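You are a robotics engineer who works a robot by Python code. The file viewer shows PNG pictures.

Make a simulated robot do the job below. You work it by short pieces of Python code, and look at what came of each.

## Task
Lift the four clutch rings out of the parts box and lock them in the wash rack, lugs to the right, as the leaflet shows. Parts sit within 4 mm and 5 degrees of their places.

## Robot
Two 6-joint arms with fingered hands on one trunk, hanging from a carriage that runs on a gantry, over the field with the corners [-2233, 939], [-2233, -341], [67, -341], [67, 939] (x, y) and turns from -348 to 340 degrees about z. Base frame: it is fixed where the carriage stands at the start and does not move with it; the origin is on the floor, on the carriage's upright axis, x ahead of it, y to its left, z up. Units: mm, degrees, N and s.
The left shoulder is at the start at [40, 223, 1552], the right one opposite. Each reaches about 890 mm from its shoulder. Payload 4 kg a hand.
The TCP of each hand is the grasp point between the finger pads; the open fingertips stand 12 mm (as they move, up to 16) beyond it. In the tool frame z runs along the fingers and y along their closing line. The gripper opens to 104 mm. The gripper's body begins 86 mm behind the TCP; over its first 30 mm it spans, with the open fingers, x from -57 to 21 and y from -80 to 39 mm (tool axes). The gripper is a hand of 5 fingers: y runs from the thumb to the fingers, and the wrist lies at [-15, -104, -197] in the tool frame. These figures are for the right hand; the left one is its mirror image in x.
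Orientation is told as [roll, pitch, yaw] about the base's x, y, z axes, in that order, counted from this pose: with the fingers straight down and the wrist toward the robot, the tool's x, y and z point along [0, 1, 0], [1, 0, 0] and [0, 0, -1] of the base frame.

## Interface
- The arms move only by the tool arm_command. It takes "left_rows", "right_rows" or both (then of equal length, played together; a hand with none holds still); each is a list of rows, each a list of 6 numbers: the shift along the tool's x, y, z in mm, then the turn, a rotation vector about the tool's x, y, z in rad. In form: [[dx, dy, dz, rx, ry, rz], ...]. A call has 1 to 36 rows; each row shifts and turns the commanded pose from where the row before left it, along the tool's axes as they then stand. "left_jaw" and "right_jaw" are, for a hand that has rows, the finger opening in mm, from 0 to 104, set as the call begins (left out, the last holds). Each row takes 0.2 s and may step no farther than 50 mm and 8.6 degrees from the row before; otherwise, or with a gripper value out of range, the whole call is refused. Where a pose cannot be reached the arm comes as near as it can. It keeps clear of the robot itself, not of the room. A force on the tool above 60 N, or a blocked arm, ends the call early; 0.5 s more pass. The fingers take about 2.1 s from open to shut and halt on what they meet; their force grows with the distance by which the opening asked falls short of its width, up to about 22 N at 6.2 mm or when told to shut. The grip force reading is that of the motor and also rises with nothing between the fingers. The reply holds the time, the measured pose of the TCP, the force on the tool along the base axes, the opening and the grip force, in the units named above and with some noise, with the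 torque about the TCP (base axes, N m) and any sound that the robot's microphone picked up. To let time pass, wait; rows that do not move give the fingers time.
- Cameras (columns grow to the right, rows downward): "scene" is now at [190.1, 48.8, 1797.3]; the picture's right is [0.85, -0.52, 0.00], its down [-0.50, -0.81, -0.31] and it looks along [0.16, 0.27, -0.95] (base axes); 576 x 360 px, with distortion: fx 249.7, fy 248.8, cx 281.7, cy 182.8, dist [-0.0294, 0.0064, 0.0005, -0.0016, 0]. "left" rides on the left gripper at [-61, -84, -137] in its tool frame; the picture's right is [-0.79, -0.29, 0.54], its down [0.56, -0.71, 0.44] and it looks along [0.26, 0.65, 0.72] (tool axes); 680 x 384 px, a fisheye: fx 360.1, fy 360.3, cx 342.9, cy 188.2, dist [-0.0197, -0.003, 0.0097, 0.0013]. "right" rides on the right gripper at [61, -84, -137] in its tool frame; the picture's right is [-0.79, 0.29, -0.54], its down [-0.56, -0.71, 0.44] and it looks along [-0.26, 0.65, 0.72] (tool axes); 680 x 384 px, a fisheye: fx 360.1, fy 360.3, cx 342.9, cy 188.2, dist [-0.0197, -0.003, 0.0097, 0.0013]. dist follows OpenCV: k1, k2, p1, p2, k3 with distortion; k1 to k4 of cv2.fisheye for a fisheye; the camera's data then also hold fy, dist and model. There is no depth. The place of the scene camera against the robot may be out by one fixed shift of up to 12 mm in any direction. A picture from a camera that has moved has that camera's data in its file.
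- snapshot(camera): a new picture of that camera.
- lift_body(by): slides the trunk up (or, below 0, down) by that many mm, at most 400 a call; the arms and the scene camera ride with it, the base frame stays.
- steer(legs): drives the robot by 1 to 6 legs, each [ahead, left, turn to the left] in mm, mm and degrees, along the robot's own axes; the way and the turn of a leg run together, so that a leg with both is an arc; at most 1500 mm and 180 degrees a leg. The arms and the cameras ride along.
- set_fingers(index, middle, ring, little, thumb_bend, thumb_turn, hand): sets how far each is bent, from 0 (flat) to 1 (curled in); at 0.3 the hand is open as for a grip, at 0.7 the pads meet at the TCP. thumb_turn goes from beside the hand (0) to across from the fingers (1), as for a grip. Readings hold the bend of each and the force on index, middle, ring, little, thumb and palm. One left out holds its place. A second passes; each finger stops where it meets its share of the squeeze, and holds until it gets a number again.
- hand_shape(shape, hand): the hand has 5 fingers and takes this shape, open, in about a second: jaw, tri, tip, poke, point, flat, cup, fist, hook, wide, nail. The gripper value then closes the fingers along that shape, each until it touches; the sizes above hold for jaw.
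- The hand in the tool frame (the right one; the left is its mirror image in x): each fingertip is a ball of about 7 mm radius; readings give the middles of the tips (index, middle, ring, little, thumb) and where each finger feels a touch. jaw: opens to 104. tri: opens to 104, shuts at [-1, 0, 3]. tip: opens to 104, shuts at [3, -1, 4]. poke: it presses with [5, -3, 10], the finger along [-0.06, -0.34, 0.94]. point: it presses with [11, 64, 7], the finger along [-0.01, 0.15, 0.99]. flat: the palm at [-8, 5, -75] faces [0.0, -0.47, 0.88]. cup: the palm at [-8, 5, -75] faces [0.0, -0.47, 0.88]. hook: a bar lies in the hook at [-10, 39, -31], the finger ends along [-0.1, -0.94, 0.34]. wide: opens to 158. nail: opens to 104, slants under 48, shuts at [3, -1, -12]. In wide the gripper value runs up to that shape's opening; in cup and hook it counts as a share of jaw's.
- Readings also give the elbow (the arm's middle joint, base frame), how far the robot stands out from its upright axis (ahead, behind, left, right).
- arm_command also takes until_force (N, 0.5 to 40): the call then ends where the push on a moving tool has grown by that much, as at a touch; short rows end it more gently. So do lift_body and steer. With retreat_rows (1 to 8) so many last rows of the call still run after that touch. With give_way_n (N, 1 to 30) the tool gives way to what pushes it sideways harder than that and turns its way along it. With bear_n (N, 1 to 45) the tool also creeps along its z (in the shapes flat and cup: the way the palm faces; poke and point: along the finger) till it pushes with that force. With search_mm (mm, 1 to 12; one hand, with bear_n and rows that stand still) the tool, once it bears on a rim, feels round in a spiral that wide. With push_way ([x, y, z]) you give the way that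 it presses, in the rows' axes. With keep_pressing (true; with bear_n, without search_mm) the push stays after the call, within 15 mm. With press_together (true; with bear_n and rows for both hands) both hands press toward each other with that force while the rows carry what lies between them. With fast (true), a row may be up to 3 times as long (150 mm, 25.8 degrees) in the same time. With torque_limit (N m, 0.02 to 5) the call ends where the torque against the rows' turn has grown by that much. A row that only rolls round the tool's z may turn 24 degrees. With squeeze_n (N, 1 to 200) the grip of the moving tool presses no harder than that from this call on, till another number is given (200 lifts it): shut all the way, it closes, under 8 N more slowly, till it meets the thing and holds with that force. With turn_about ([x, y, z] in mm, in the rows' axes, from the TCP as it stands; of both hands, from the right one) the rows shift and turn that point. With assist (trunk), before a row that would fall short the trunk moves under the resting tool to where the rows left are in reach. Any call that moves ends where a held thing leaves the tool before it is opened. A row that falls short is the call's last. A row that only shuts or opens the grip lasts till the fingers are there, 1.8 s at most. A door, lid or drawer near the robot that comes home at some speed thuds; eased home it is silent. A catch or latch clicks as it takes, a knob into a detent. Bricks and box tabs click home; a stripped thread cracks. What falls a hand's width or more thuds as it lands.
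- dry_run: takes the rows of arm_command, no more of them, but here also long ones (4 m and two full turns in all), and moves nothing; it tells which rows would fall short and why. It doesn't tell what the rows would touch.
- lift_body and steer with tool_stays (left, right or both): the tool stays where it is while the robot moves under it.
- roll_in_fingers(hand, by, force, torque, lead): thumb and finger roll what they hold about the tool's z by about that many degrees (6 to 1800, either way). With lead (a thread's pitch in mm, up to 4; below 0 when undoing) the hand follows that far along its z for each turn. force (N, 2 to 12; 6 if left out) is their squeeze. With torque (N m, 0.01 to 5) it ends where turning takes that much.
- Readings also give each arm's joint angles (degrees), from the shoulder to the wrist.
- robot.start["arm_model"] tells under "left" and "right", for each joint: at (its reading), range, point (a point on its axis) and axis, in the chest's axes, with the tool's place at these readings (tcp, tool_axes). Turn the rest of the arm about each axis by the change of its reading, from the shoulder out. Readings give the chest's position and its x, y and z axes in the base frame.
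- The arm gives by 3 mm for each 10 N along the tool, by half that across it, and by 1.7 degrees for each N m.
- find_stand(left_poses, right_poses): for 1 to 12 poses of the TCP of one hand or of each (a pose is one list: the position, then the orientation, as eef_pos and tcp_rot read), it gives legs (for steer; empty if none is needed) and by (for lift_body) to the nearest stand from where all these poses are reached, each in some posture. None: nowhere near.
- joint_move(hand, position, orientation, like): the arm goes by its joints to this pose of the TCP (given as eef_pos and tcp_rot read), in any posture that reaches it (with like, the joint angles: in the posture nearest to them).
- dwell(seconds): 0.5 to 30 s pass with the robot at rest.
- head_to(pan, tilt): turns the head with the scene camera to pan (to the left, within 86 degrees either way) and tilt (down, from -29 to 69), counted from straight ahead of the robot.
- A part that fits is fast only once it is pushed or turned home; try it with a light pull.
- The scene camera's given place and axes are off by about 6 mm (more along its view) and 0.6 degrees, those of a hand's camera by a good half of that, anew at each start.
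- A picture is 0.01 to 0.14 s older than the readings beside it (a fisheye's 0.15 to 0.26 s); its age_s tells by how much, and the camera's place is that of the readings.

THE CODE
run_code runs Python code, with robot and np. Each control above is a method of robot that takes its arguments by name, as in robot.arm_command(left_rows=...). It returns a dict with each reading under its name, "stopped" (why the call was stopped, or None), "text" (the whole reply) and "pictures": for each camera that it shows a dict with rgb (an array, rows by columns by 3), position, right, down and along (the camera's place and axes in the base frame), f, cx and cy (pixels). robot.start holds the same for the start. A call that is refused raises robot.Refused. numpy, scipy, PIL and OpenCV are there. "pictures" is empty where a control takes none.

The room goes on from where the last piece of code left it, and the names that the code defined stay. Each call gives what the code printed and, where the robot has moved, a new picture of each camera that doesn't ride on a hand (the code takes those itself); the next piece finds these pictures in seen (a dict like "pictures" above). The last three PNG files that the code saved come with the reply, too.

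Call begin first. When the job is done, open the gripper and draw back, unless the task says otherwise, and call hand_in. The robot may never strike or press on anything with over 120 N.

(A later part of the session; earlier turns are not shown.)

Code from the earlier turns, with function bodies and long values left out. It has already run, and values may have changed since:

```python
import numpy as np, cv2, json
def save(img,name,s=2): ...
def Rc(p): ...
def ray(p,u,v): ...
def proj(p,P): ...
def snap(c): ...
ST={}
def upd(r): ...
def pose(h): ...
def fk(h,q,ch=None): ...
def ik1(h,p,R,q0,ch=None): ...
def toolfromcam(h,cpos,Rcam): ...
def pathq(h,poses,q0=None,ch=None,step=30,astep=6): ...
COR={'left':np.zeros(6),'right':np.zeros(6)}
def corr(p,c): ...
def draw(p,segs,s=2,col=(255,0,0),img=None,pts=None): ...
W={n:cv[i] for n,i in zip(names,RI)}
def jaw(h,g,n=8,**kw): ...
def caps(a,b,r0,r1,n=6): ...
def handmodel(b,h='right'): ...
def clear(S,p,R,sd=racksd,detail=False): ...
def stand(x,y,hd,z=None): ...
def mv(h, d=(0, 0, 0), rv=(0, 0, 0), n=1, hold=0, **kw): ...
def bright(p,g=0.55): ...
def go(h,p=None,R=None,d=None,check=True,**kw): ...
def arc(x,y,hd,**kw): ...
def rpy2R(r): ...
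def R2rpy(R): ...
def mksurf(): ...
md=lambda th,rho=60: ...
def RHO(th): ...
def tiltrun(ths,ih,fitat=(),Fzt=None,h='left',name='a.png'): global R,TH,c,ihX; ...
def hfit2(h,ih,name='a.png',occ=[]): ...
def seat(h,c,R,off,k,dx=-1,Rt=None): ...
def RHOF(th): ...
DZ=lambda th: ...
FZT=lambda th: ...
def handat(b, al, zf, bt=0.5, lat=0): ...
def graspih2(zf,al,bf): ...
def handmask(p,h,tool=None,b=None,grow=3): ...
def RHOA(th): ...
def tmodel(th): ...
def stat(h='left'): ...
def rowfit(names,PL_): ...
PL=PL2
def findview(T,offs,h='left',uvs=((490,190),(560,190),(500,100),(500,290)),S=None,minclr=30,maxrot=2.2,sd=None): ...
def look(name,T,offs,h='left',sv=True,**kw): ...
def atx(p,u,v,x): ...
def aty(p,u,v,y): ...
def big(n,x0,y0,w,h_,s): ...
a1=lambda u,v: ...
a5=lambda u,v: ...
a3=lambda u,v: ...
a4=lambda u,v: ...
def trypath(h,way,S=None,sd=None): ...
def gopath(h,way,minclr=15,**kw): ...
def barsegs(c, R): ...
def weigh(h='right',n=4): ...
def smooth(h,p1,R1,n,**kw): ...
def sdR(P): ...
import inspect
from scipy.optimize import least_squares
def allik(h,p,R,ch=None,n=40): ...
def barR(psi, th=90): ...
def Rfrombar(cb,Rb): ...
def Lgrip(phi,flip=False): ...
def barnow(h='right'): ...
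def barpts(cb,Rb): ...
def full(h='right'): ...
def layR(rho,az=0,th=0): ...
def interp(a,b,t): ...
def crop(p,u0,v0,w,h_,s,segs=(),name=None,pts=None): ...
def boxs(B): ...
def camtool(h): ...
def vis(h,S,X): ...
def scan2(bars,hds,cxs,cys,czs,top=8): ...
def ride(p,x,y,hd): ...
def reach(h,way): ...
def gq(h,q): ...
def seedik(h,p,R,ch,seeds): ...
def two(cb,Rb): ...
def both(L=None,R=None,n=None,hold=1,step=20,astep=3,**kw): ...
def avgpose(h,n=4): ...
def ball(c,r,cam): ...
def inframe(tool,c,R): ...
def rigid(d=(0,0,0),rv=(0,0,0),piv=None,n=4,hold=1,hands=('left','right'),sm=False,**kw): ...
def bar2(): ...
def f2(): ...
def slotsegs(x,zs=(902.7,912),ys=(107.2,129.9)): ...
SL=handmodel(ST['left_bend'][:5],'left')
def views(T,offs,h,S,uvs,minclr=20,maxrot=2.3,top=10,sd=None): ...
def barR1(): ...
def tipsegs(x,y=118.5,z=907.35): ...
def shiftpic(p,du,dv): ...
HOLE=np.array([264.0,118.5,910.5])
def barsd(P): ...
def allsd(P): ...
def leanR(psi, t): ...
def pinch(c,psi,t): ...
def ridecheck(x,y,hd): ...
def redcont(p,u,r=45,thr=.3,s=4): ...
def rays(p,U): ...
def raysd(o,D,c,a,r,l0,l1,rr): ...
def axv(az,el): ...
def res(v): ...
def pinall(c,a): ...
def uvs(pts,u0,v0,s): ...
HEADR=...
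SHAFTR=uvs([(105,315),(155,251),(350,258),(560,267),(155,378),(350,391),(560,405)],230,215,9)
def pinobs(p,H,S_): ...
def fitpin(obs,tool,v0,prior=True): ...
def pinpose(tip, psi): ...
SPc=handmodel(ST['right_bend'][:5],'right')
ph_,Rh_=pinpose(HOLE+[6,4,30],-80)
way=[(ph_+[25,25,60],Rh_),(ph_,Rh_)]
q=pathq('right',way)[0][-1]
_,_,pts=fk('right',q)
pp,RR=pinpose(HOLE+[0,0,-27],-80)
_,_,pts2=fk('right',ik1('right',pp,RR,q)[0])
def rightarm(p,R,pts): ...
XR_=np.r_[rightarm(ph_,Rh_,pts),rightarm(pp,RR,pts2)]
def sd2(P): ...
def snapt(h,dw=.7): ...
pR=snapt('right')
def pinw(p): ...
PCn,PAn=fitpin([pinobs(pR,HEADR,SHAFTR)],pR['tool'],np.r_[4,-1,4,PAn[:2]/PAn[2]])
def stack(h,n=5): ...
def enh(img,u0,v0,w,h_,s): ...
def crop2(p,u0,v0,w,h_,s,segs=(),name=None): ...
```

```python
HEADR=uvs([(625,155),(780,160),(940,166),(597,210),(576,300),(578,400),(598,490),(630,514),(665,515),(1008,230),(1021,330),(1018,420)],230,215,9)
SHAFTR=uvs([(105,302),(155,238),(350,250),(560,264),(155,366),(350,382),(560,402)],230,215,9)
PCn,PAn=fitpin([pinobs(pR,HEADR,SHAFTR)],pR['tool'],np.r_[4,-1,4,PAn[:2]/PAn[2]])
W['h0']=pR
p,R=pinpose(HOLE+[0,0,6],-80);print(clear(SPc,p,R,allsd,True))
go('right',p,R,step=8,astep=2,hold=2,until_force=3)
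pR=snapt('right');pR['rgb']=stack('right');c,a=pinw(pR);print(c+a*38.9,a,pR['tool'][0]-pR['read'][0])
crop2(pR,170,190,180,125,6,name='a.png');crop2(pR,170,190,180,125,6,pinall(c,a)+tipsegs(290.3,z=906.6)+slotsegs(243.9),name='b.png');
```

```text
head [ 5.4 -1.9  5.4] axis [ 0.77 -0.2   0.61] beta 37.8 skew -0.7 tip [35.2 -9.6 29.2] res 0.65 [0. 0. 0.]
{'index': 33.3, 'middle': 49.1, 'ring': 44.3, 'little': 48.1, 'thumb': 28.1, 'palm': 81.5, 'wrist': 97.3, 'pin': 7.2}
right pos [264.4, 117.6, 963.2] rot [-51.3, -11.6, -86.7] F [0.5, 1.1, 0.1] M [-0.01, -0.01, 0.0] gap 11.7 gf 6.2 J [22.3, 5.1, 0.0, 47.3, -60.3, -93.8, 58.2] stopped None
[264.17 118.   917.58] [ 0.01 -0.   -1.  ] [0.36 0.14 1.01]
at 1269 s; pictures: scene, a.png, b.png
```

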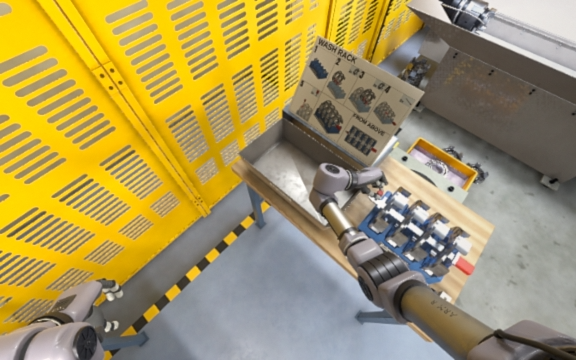

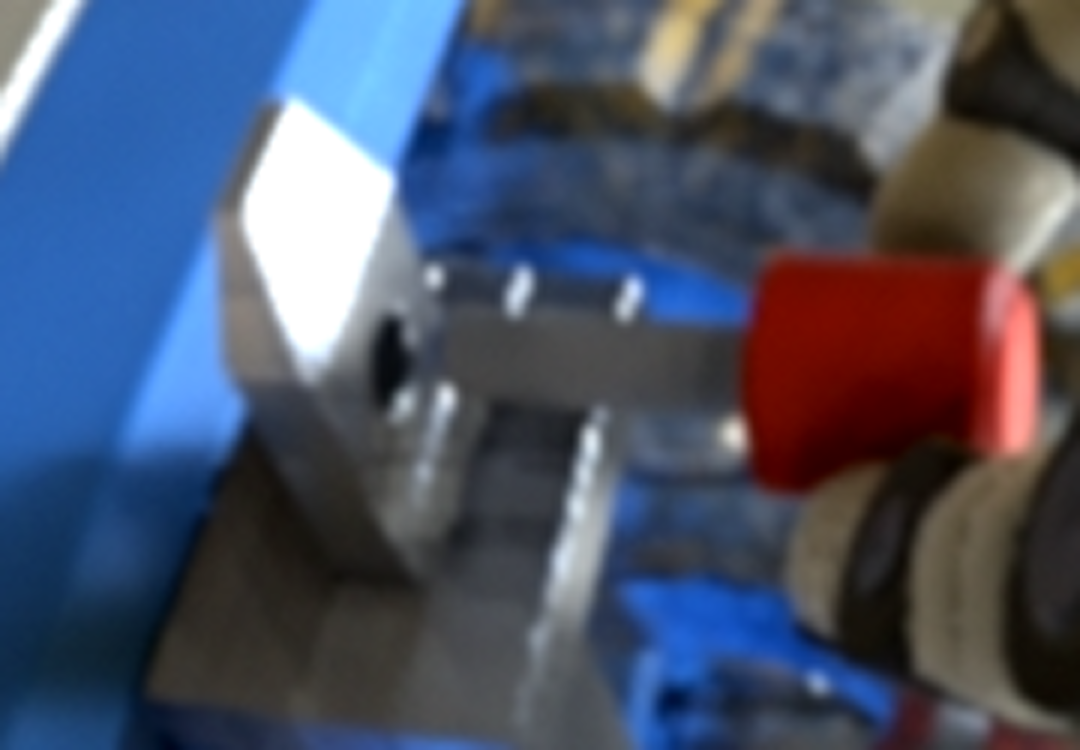

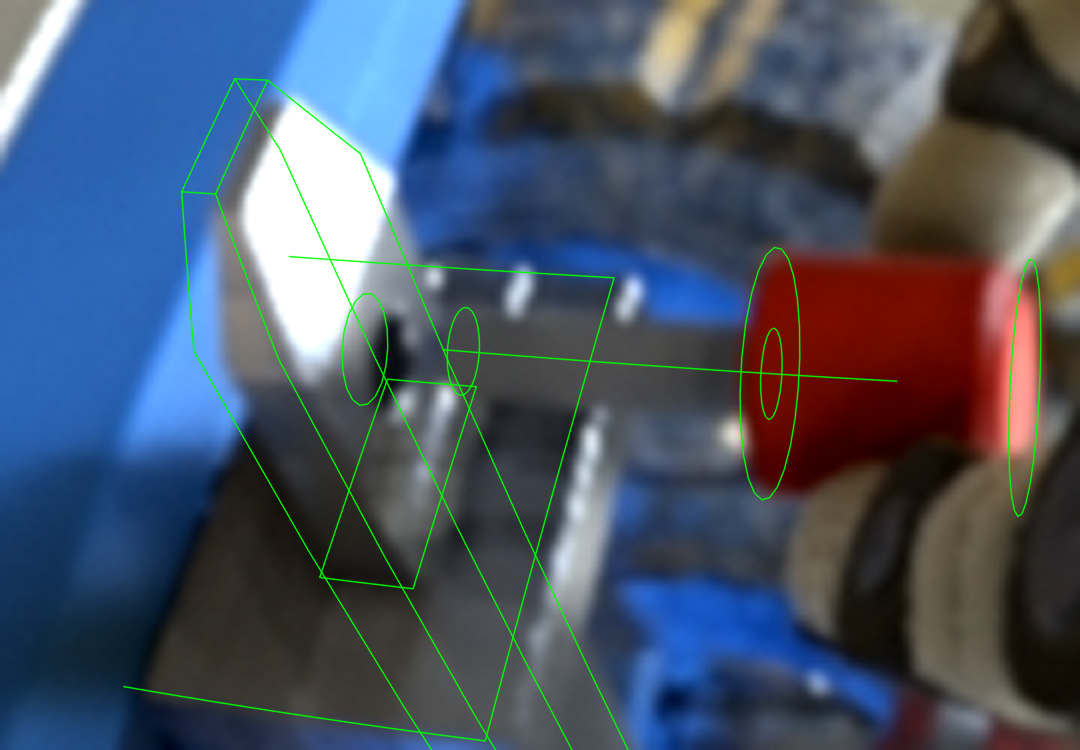

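```python
def fitoff(p,FG,FB):
    def res(v):
        r=[((proj(p,np.array([f[0] for f in FG],float)+v[:3])-[f[1] for f in FG])/.7).ravel(),((proj(p,np.array([f[0] for f in FB],float)+v[:3]+[v[3],v[4],0])-[f[1] for f in FB])/.6).ravel(),v[:3]/1.3,[v[3]/1.2,v[4]/.5]]
        return np.concatenate(r)
    s=least_squares(res,np.zeros(5));J=s.jac;print(s.x.round(2),np.sqrt(np.diag(np.linalg.inv(J.T@J))).round(2),s.fun.round(1));return HOLE+[.3,0,0]+s.x[:3]+[s.x[3],s.x[4],0]
U=lambda a,b:uvs([(a,b)],170,190,6)[0]
FG=[((243.9,93,922.5),U(634,278)),((243.9,144,922.5),U(515,742)),((243.9,129.9,902.7),U(335,580)),((243.9,144,887),U(146,697))]
FB=[((290.3,112.5,908.1),U(296,98)),((290.3,124.5,908.1),U(243,212)),((290.3,124.5,905.1),U(216,213)),((276.7,107.65,910.5),U(394,176)),((276.7,129.35,910.5),U(311,384)),((276.7,129.35,902.7),U(232,380)),((264,118.5,910.5),U(394,366))]
H1=fitoff(pR,FG,FB);print(H1,H1-(c+a*38.9))
p=W['h0'];U=lambda a,b:uvs([(a,b)],120,170,5)[0]
FG=[((243.9,93,922.5),U(632,341)),((243.9,144,922.5),U(530,700)),((243.9,144,887),U(256,668))]
FB=[((290.3,112.5,908.1),U(347,205)),((290.3,124.5,908.1),U(298,290)),((276.7,107.65,910.5),U(432,272)),((276.7,129.35,910.5),U(362,434)),((264,118.5,910.5),U(434,412))]
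H0=fitoff(p,FG,FB);print(H0)
```

```text
[-0.02  0.19  2.34 -1.91  0.23] [0.75 0.45 0.38 0.4  0.28] [ 0.5  0.5 -1.1  0.9  1.7  0.4 -0.4 -1.3  0.7  1.1  1.5  1.3 -0.5  0.3
 -1.  -0.5  0.1 -1.1 -2.  -2.3  0.4  0.8 -0.   0.1  1.8 -1.6  0.5]
[262.37 118.92 912.84] [-1.8   0.92 -4.74]
[-0.24  0.19  1.88 -1.6   0.97] [0.79 0.5  0.47 0.43 0.31] [ 1.3  1.  -1.4  1.4 -0.7 -1.   0.4  1.3  2.7  2.3 -1.9 -2.4 -0.9 -3.7
 -0.1  1.3 -0.2  0.1  1.4 -1.3  1.9]
[262.47 119.66 912.38]
at 1269 s; pictures: none, as the robot has not moved
```

```python
mv('right',(-1.8,1.0,0),n=1,hold=3);ims=[]
for k in range(5):
    mv('right',(0,0,-2.2),n=1,hold=4);print(ST['right_mean force'],ST['right_eef_pos'],ST['right_finger forces'])
    if k in(1,4) or ST['right_mean force'][2]>1.3:
        pR=snapt('right');pR['rgb']=stack('right',3);ims.append(crop2(pR,170,200,180,100,5))
    if ST['right_mean force'][2]>1.3: break
save(np.vstack(ims),'a.png',1)
```

```text
[0.34, 0.21, -0.11] [262.5, 119.2, 961.3] [7.9, 0.0, 0.0, 0.0, 7.9, 0.0]
[0.13, 0.02, -0.25] [263.6, 119.5, 958.3] [8.0, 0.1, 0.0, 0.1, 7.9, 0.1]
[0.09, -0.12, -0.47] [264.6, 120.3, 956.0] [7.9, 0.0, 0.0, 0.0, 7.9, 0.0]
[-0.12, 0.35, -0.42] [264.6, 118.8, 954.9] [7.9, 0.1, 0.0, 0.1, 8.0, 0.0]
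[-0.16, 0.36, -0.21] [264.1, 119.3, 952.4] [7.9, 0.1, 0.0, 0.0, 8.0, 0.0]
at 1276 s; pictures: scene, a.png
```

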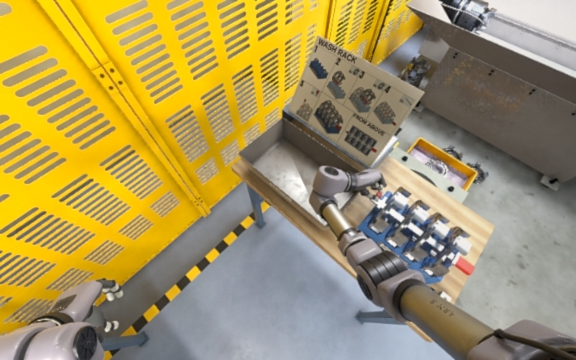

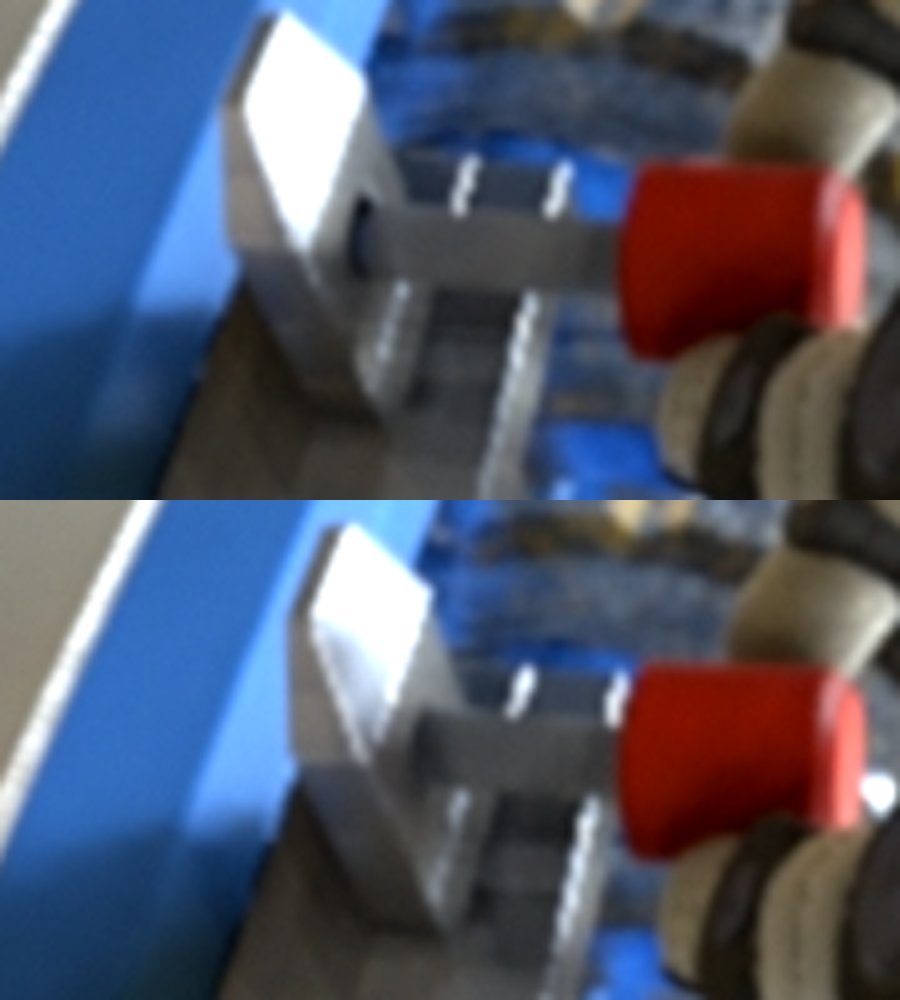

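```python
for k in range(12):
    mv('right',(0,0,-4 if k<4 else -1.5),n=2 if k<4 else 1,hold=3);print(ST['right_mean force'],ST['right_eef_pos'],ST['right_finger forces'])
    if np.linalg.norm(ST['right_mean force'])>1.6: break
pR=snapt('right');pR['rgb']=stack('right',3);crop2(pR,200,190,180,120,6,name='a.png');
```

```text
[0.19, 0.13, -0.18] [264.6, 119.9, 948.3] [7.8, 0.0, 0.0, 0.1, 7.9, 0.0]
[-0.34, 0.01, -0.25] [263.3, 119.2, 944.5] [7.9, 0.0, 0.1, 0.0, 7.9, 0.0]
[-0.63, -0.38, -0.61] [263.1, 119.1, 940.4] [7.9, 0.1, 0.0, 0.1, 7.9, 0.1]
[0.08, -0.05, -0.33] [262.6, 119.2, 937.0] [7.8, 0.0, 0.1, 0.0, 7.9, 0.0]
[0.27, -0.21, -0.28] [262.8, 118.2, 935.3] [7.9, 0.1, 0.1, 0.0, 7.9, 0.0]
[0.0, -0.04, -0.37] [263.0, 118.4, 934.5] [8.0, 0.0, 0.0, 0.0, 8.0, 0.0]
[0.32, -0.18, -0.34] [264.0, 120.5, 931.7] [7.9, 0.0, 0.0, 0.0, 8.0, 0.1]
[0.32, 0.08, -0.29] [263.6, 118.5, 929.8] [7.8, 0.0, 0.0, 0.0, 7.9, 0.0]
[-0.04, -0.2, 0.25] [262.9, 119.4, 929.6] [7.8, 0.0, 0.1, 0.0, 8.0, 0.1]
[-0.43, 0.22, 2.2] [263.6, 118.2, 927.9] [15.0, 0.1, 0.1, 0.0, 15.3, 0.0]
at 1287 s; pictures: scene, a.png
```

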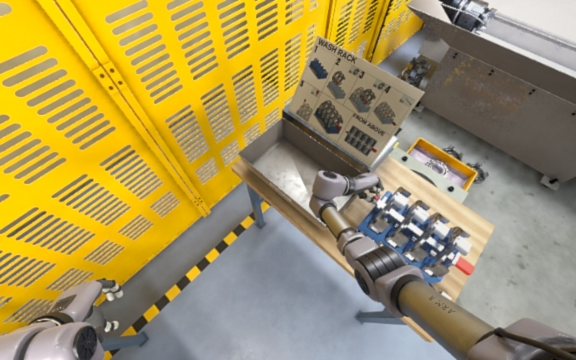

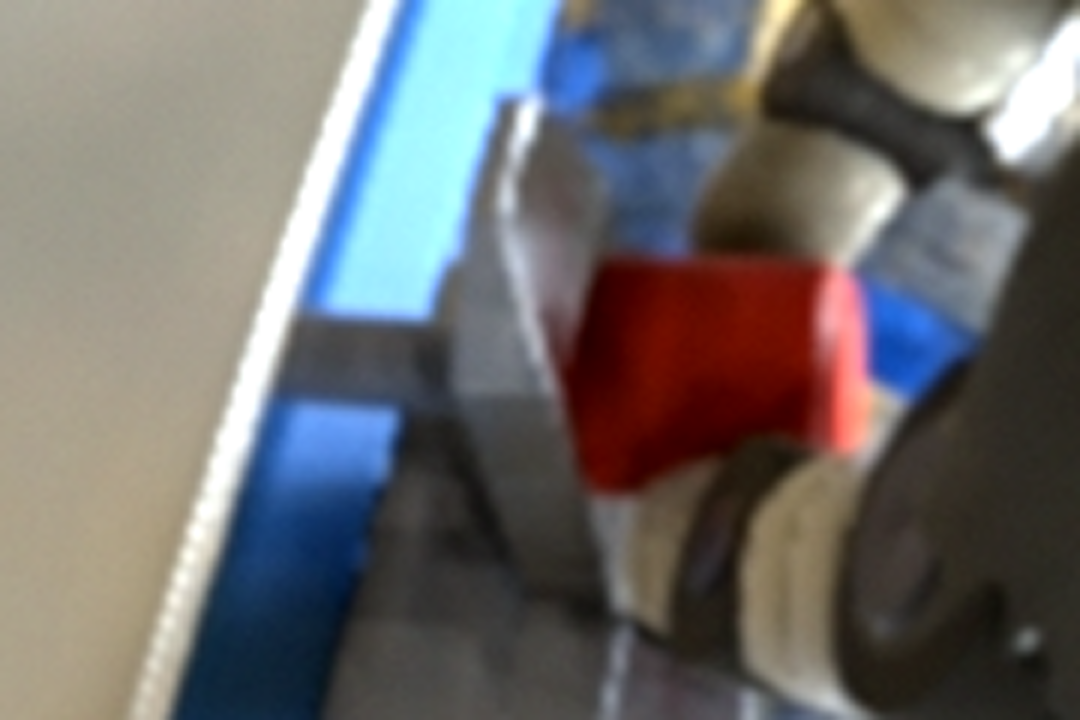

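```python
mv('right',(0,0,.6),n=1,hold=1)
jaw('right',40,n=6,squeeze_n=200);print(ST['right_finger forces'],ST['right_mean force'])
p,R=pose('right');SP=handmodel(ST['right_bend'][:5],'right')
go('right',p+[22,6,28],R,step=8,quiet=True,until_force=4);go('right',p+[60,40,60],R)
pR=snapt('right');pR['rgb']=stack('right',3).astype(np.uint8);save(bright(pR)['rgb'],'r.png',2)
```

```text
[0.0, 0.0, 0.1, 0.0, 0.1, 0.0] [0.02, 0.1, 0.31]
right pos [324.9, 159.4, 988.9] rot [-51.1, -11.5, -86.5] F [-1.4, 0.1, 0.6] M [0.0, -0.01, -0.01] gap 39.8 gf 0.1 J [29.1, -1.0, 0.0, 42.1, -64.6, -98.0, 58.9] stopped None
at 1294 s; pictures: scene, r.png
```

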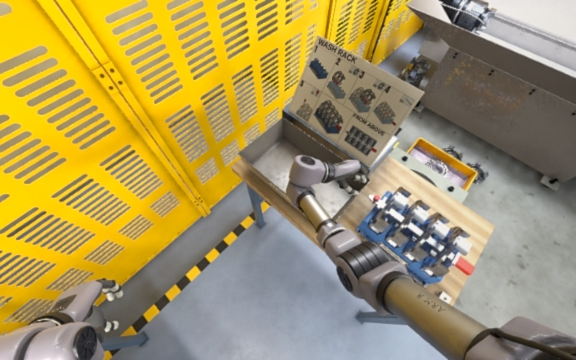

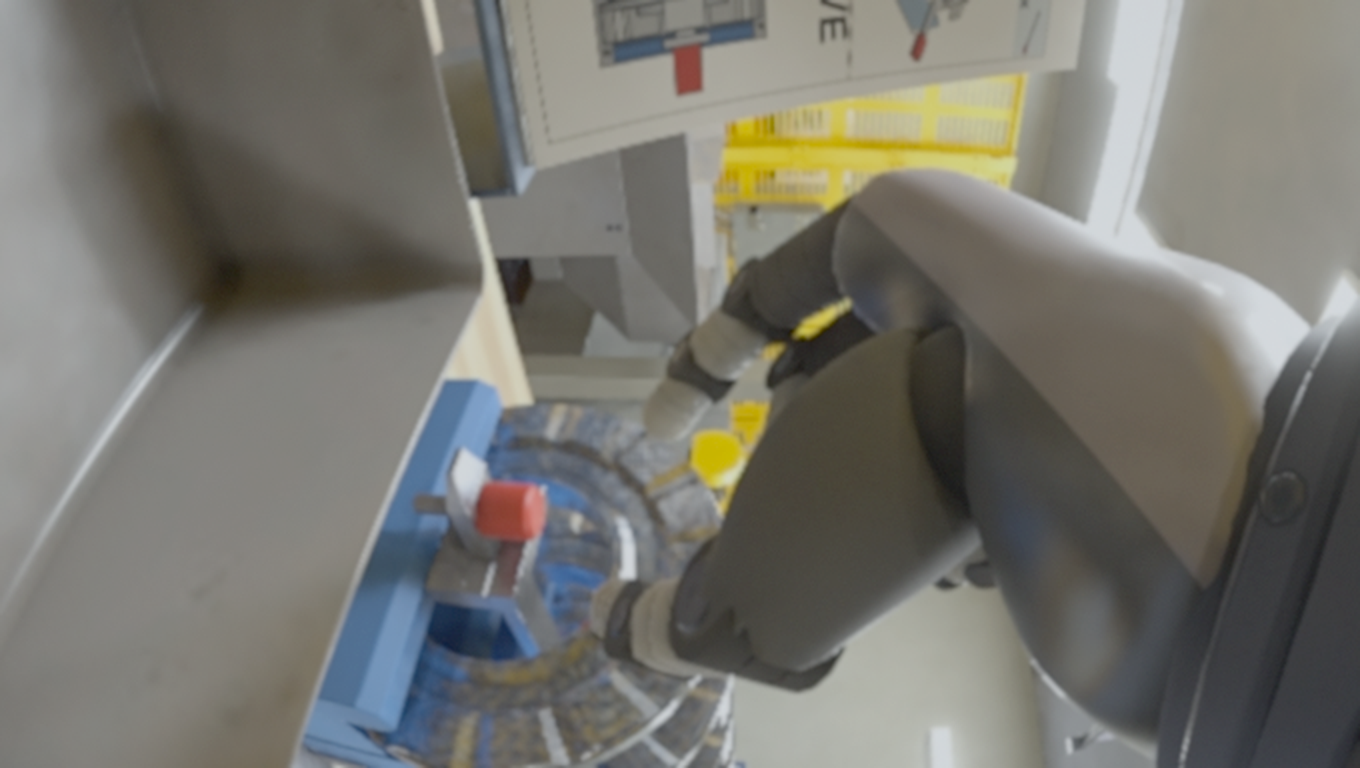

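```python
gopath('right',[(np.array([300,210,1090.]),rpy2R((-15,0,-55))),(np.array([230,290,1120.]),rpy2R((0,0,-35)))],minclr=35,S=SP,sd=allsd)
if ridecheck(-120,680,-90)>50:
    arc(-120,680,-90);stand(-120,680,-90,1500);robot.head_to(pan=20,tilt=62)
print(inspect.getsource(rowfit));print([k for k in W]);print([(np.round(a,1),np.round(R2rpy(b),1)) for a,b in PL])
```

```text
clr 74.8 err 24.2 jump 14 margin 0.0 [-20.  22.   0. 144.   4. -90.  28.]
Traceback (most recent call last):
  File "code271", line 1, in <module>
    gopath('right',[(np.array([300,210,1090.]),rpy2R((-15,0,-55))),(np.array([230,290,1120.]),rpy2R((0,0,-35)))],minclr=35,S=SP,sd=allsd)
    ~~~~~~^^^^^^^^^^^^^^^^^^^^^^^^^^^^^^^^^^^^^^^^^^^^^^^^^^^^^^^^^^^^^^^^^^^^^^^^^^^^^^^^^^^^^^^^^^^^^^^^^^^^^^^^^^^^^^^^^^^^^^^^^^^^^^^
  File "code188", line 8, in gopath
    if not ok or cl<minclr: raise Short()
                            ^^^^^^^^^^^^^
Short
at 1294 s; pictures: none, as the robot has not moved
```

```python
gopath('right',[(np.array([310,200,1085.]),rpy2R((-15,0,-55))),(np.array([310,215,1110.]),rpy2R((0,0,-35)))],minclr=35,S=SP,sd=allsd)
if ridecheck(-120,680,-90)>50:
    arc(-120,680,-90);stand(-120,680,-90,1500);robot.head_to(pan=20,tilt=62)
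print([k for k in W]); print([(np.round(a,1),np.round(R2rpy(b),1)) for a,b in PL])
```

```text
clr 74.3 err 0.0 jump 13 margin 12.7 [ -6.  30.   0. 130.  15. -87.  30.]
right pos [310.0, 215.3, 1110.7] rot [-0.2, 0.2, -35.1] F [-0.8, -0.3, -0.2] M [0.01, 0.0, 0.01] gap 39.8 gf 0.0 J [-5.8, 30.0, 0.0, 130.4, 14.4, -87.4, 29.8] stopped None
ride [142. 104.]
[] None [-116.8, 675.0, -89.6] 1301.3
[] None
[] None
[-122.5, 687.2, -89.4] [-123.3, 685.3, 1499.9]
left pos [174.7, 299.9, 1147.0] rot [0.0, 10.0, -94.1] F [0.5, 0.6, 0.4] M [-0.02, -0.01, 0.03] gap 47.4 gf 0.2 J [0.0, 12.6, 0.0, 135.2, 13.7, -106.9, 6.0] stopped None
right pos [-495.2, 258.4, 1148.0] rot [-0.2, 0.1, -102.7] F [-0.2, -0.7, -0.5] M [-0.01, 0.02, -0.01] gap 39.8 gf 0.0 J [-5.7, 30.0, 0.0, 130.3, 14.5, -87.4, 29.9] stopped None
['r1', 'r2', 'r3', 'r4', 'r5', 'p1', 'p2', 'p1r', 'p2r', 'q1', 'q2', 'q3', 'q5', 'b1', 'b2', 'b3', 'r0', 's1', 'g1', 'g2', 'g3', 'g1r', 'g2r', 'g3r', 'h1', 'h3', 'h4', 'h5', 'g0', 'pa', 'pb', 'pc', 'h0']
[(array([226.1, 118.4, 906.6]), array([90.1,  1. , 90.7])), (array([155.4, 118.5, 907. ]), array([88.9, -0.4, 89.4])), (array([ 87.1, 118.4, 907.3]), array([88.7, -0.1, 89.5])), (array([ 16.8, 118.5, 907.1]), array([88.5, -0.5, 90. ]))]
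at 1306 s; pictures: scene
```

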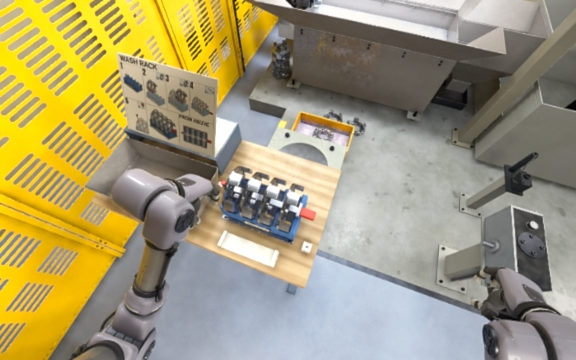

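```python
print([(k,np.round(W[k]['position'])) for k in('q1','q2','q3','q5')])
SL=handmodel(ST['left_bend'][:5],'left')
a=look('f1',(-41.6,118.5,910),[(0,130,150),(0,150,190),(0,100,220)],'left',S=SL,minclr=35,sd=allsd)
b=look('f2',(110,118,910),[(-40,230,220),(0,250,250),(0,200,300)],'left',S=SL,minclr=35,sd=allsd)
c=look('f3',(110,118,910),[(60,80,340),(40,120,330),(0,140,320)],'left',S=SL,minclr=35,sd=allsd)
```

```text
[('q1', array([ 107.,  156., 1172.])), ('q2', array([ 170.,  287., 1131.])), ('q3', array([ -12.,  178., 1148.])), ('q5', array([  50.,  266., 1150.]))]
no view {'clr': 127, 'ik': 25} 0
at 1312 s; pictures: scene, f2.png, f3.png
```

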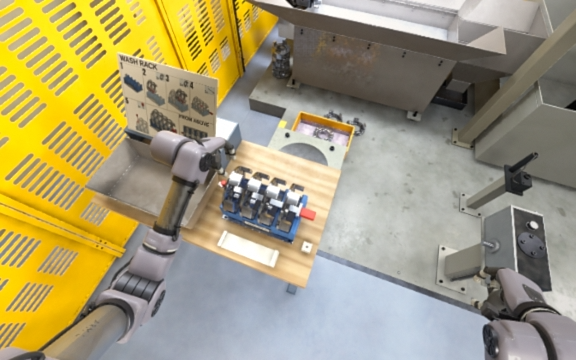

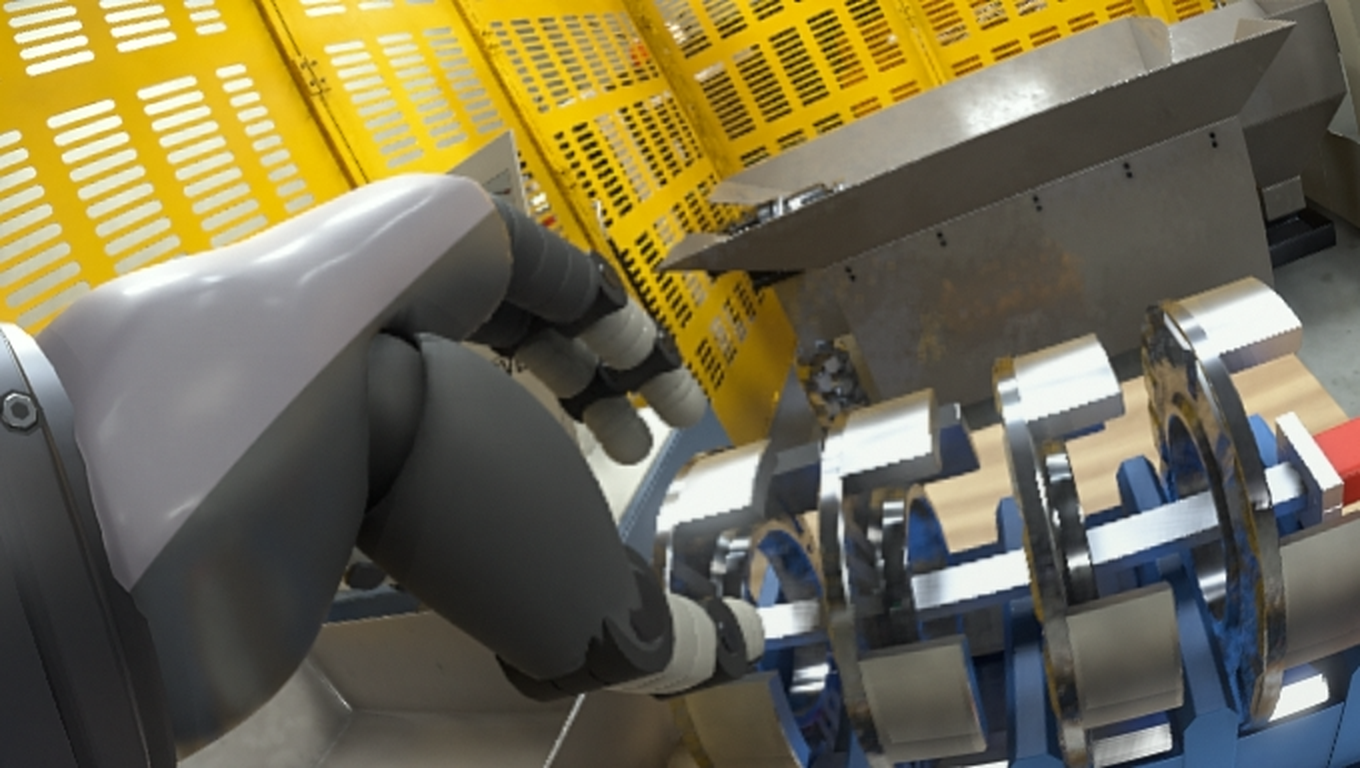

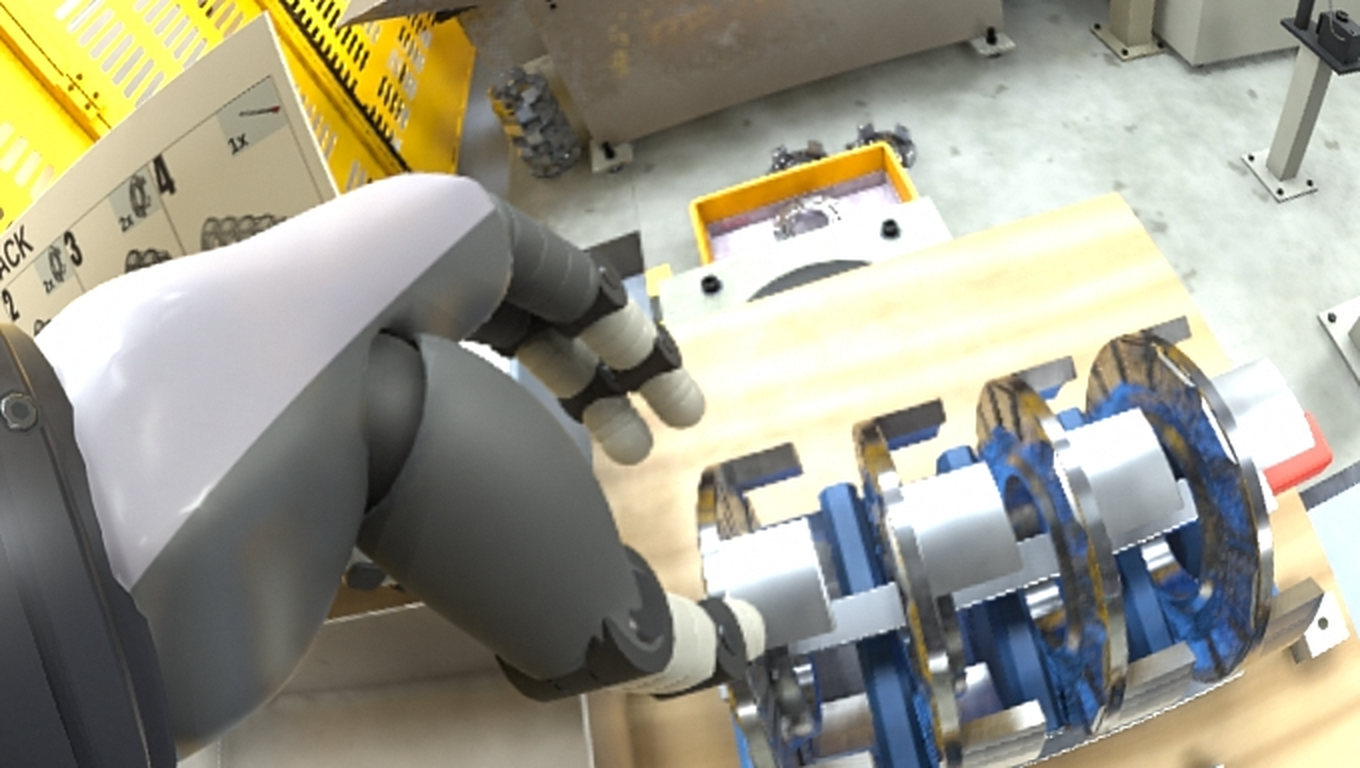

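```python
if ridecheck(-290,680,-90)>50: arc(-290,680,-90)
upd(robot.dwell(seconds=1))
a=look('f1',(-41.6,118.5,910),[(0,130,150),(0,150,190),(0,100,220)],'left',S=SL,minclr=35,sd=allsd,sv=False)
if a:
    u=proj(a,np.array([[-41.6,118.5,910]]))[0].astype(int);crop(a,u[0]-70,max(0,min(u[1]-60,264)),140,120,7,name='a.png')
b=look('f4',(90,118,910),[(-100,90,270),(-80,120,280),(-60,150,280)],'left',S=SL,minclr=35,sd=allsd,uvs=((520,190),(560,190),(520,120)))
_=rowfit([k for k in('f1','f2','f3','f4') if k in W],PL)
```

```text
ride [ 85. 337.]
[] None [-289.2, 681.3, -90.4] 1313.2
reg [ 0.2 -1.6 -1.1] [-0.05  0.03 -0.05] 98
reg [-0.6  1.1 -0.6] [-0.07  0.01 -0.04] 79
reg [ 0.2 -0.7  0.8] [ 0.05 -0.02 -0.01] 102
reg [-0.3 -0.8  0.1] [-0.03  0.07 -0.04] 91
0 mid-bay centre [-0.7 -0.2  0.3] tilt 90.4 az 0.8 lean -1.2 n 638 med 0.47
1 mid-bay centre [-1.5  0.4  0.1] tilt 91.4 az -0.4 lean 0.4 n 780 med 0.49
2 mid-bay centre [-1.2  0.2  0.1] tilt 90.9 az -0.3 lean 0.0 n 931 med 0.48
3 mid-bay centre [-2.2  0.  -0.1] tilt 91.4 az -0.2 lean 0.3 n 941 med 0.49
at 1320 s; pictures: scene, a.png, f4.png
```

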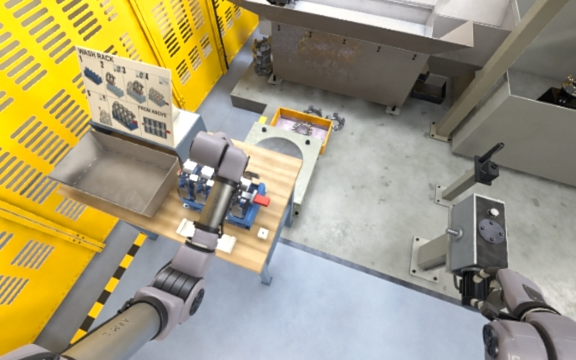

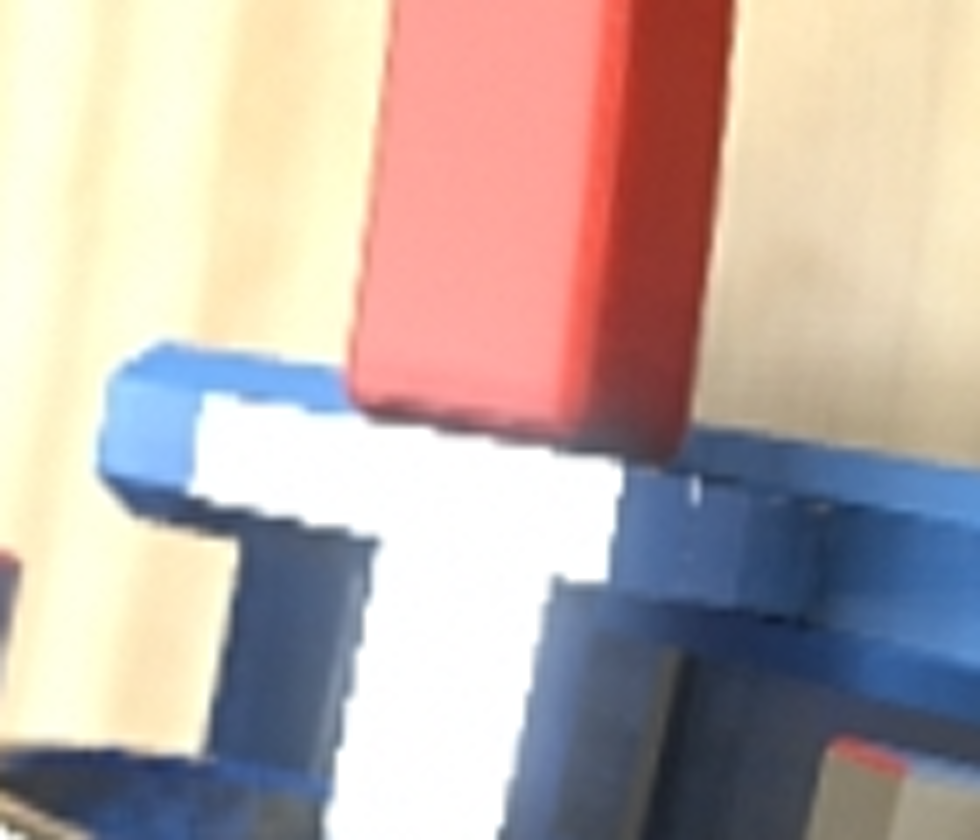

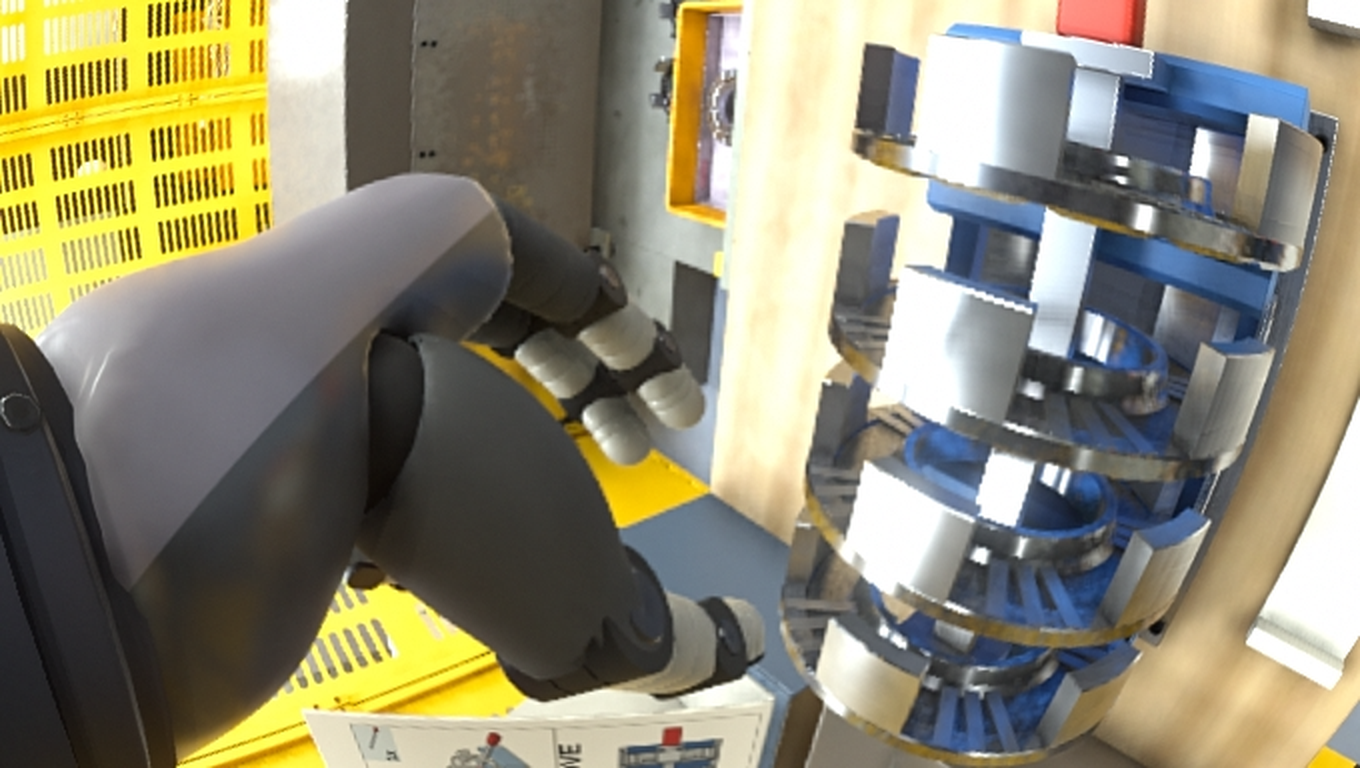

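```python
gopath('left',[(pose('left')[0]+[0,40,70],pose('left')[1]),(np.array([0,280,1140.]),rpy2R((0,10,-94)))],minclr=30,S=SL,sd=allsd)
if ridecheck(55,680,-88)>50: arc(55,680,-88)
upd(robot.dwell(seconds=1))
a=look('f5',(263,118.5,915),[(0,150,130),(10,170,150),(20,130,190)],'left',S=SL,minclr=30,sd=allsd,sv=False)
if a:
    u=proj(a,np.array([[263,118.5,910]]))[0].astype(int);crop(a,u[0]-70,max(0,min(u[1]-60,264)),140,120,7,name='a.png')
sS=snap('scene');save(sS['rgb'],'s.png',3)
```

```text
clr 72.7 err 0.0 jump 7 margin 8.8 [   1.   10.    0.  132.   11. -106.    4.]
left pos [-3.0, 282.0, 1140.8] rot [0.1, 10.3, -93.9] F [0.1, 0.0, 0.8] M [0.02, -0.01, -0.01] gap 47.4 gf 0.0 J [1.5, 9.1, 0.0, 132.6, 10.3, -106.7, 3.8] stopped None
ride [161. 309.]
[] None [64.2, 679.5, -88.0] 1326.1
at 1330 s; pictures: scene, a.png, s.png
```

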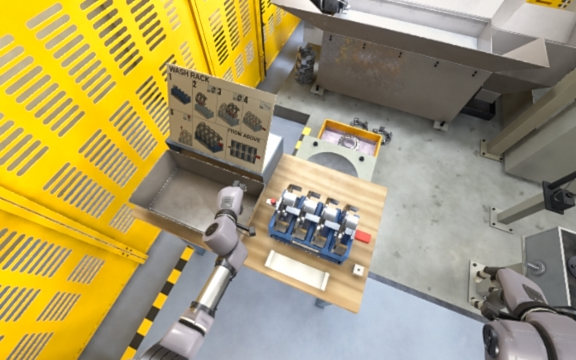

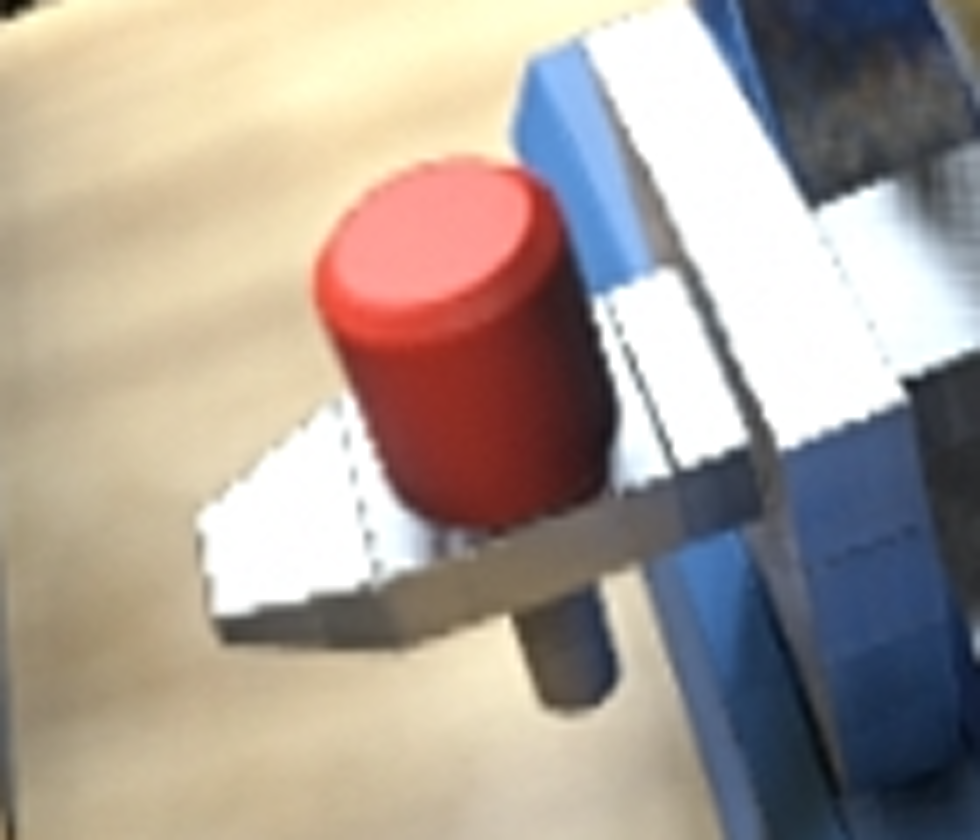

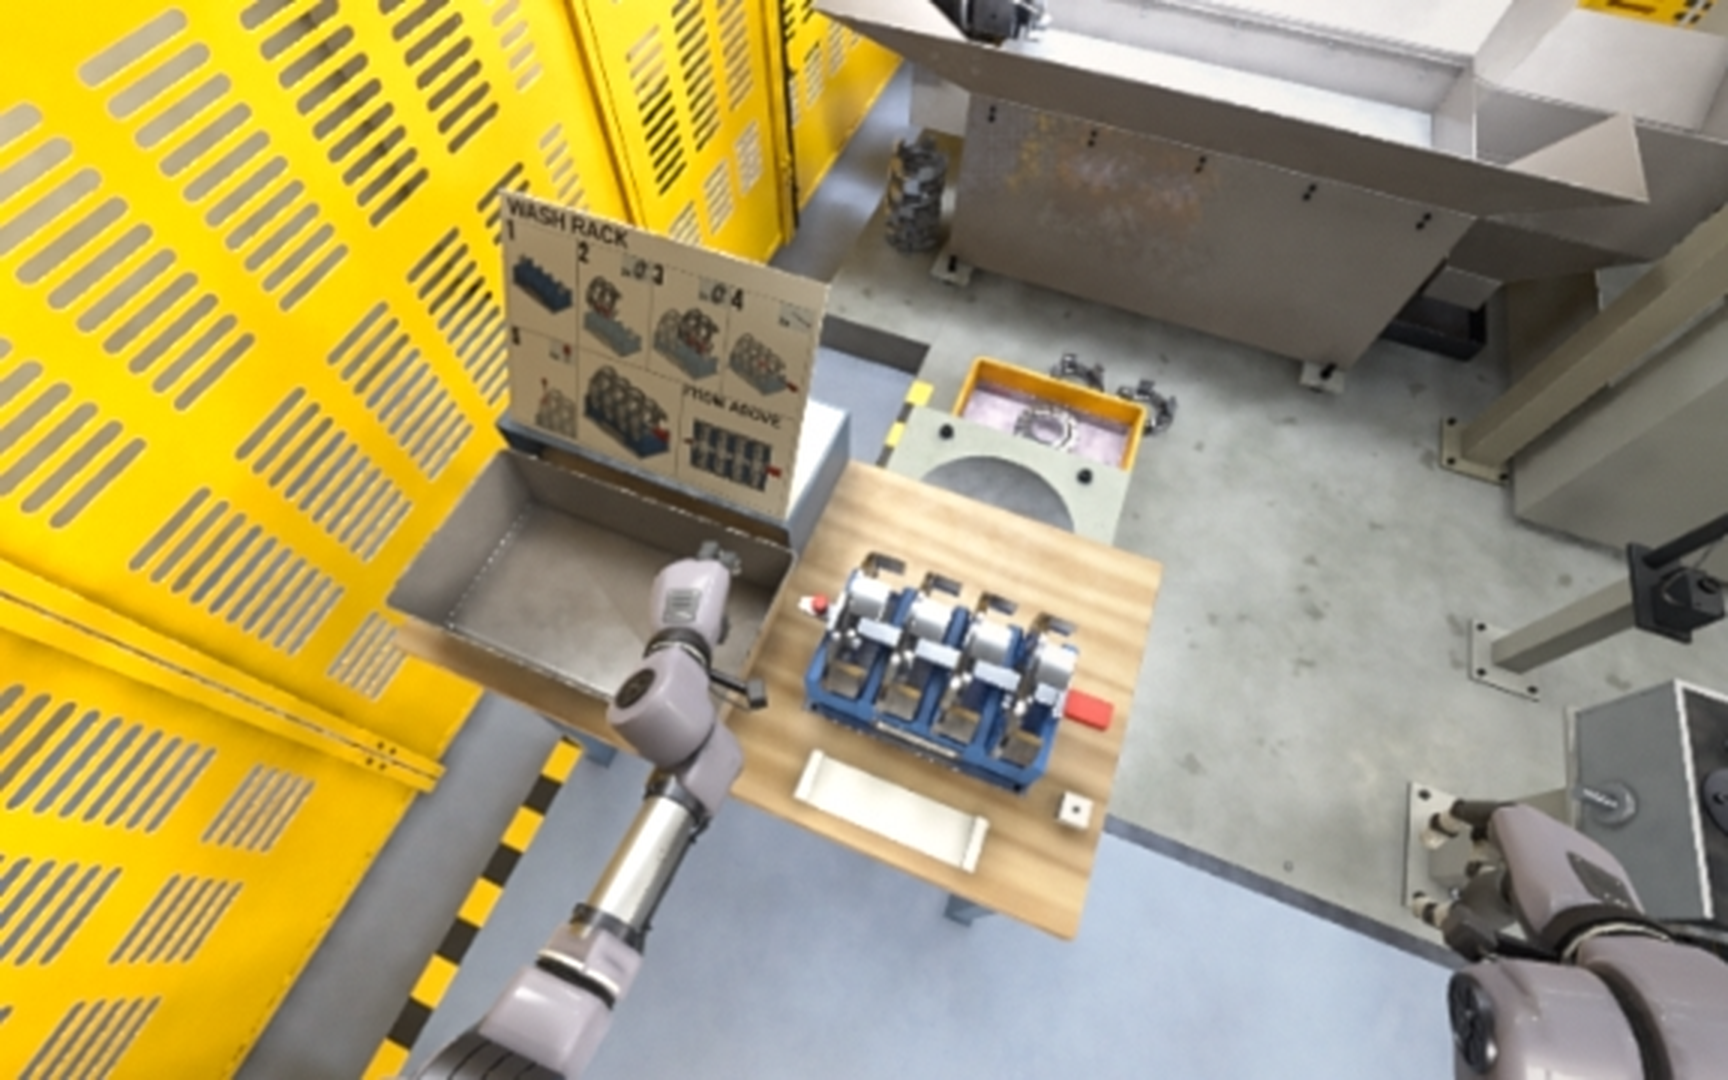

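```python
n_=np.array([0,280,158.]);n_/=np.linalg.norm(n_);o_=np.array([400,30,905.])
r_=np.array(ray(sS,731/3,455/3));c_=np.array(sS['position']);TLF=c_+r_*((o_-c_)@n_)/(r_@n_);print(TLF)
a=look('lf',TLF,[tuple(n_*d+[dx,0,0]) for d in(190,220,260) for dx in(0,-40)],'left',S=SL,minclr=30,sd=allsd,sv=False,uvs=((490,190),(540,190),(500,130)))
if a:
    up=np.array([0,-158,280.]);up/=np.linalg.norm(up);g=np.linspace(-85,85,1190);h_=np.linspace(55,-55,770)
    P=TLF+(-g[None,:,None])*np.array([1,0,0.])+h_[:,None,None]*up
    uv=proj(a,P.reshape(-1,3)).reshape(770,1190,2).astype(np.float32);img=stack('left',4).astype(np.float32)
    im=cv2.remap(img,uv[...,0],uv[...,1],cv2.INTER_CUBIC);im=np.clip(im/np.percentile(im,97)*245,0,255).astype(np.uint8);save(im,'a.png',1)
```

```text
[434.98  -7.62 971.66]
at 1332 s; pictures: scene, a.png
```

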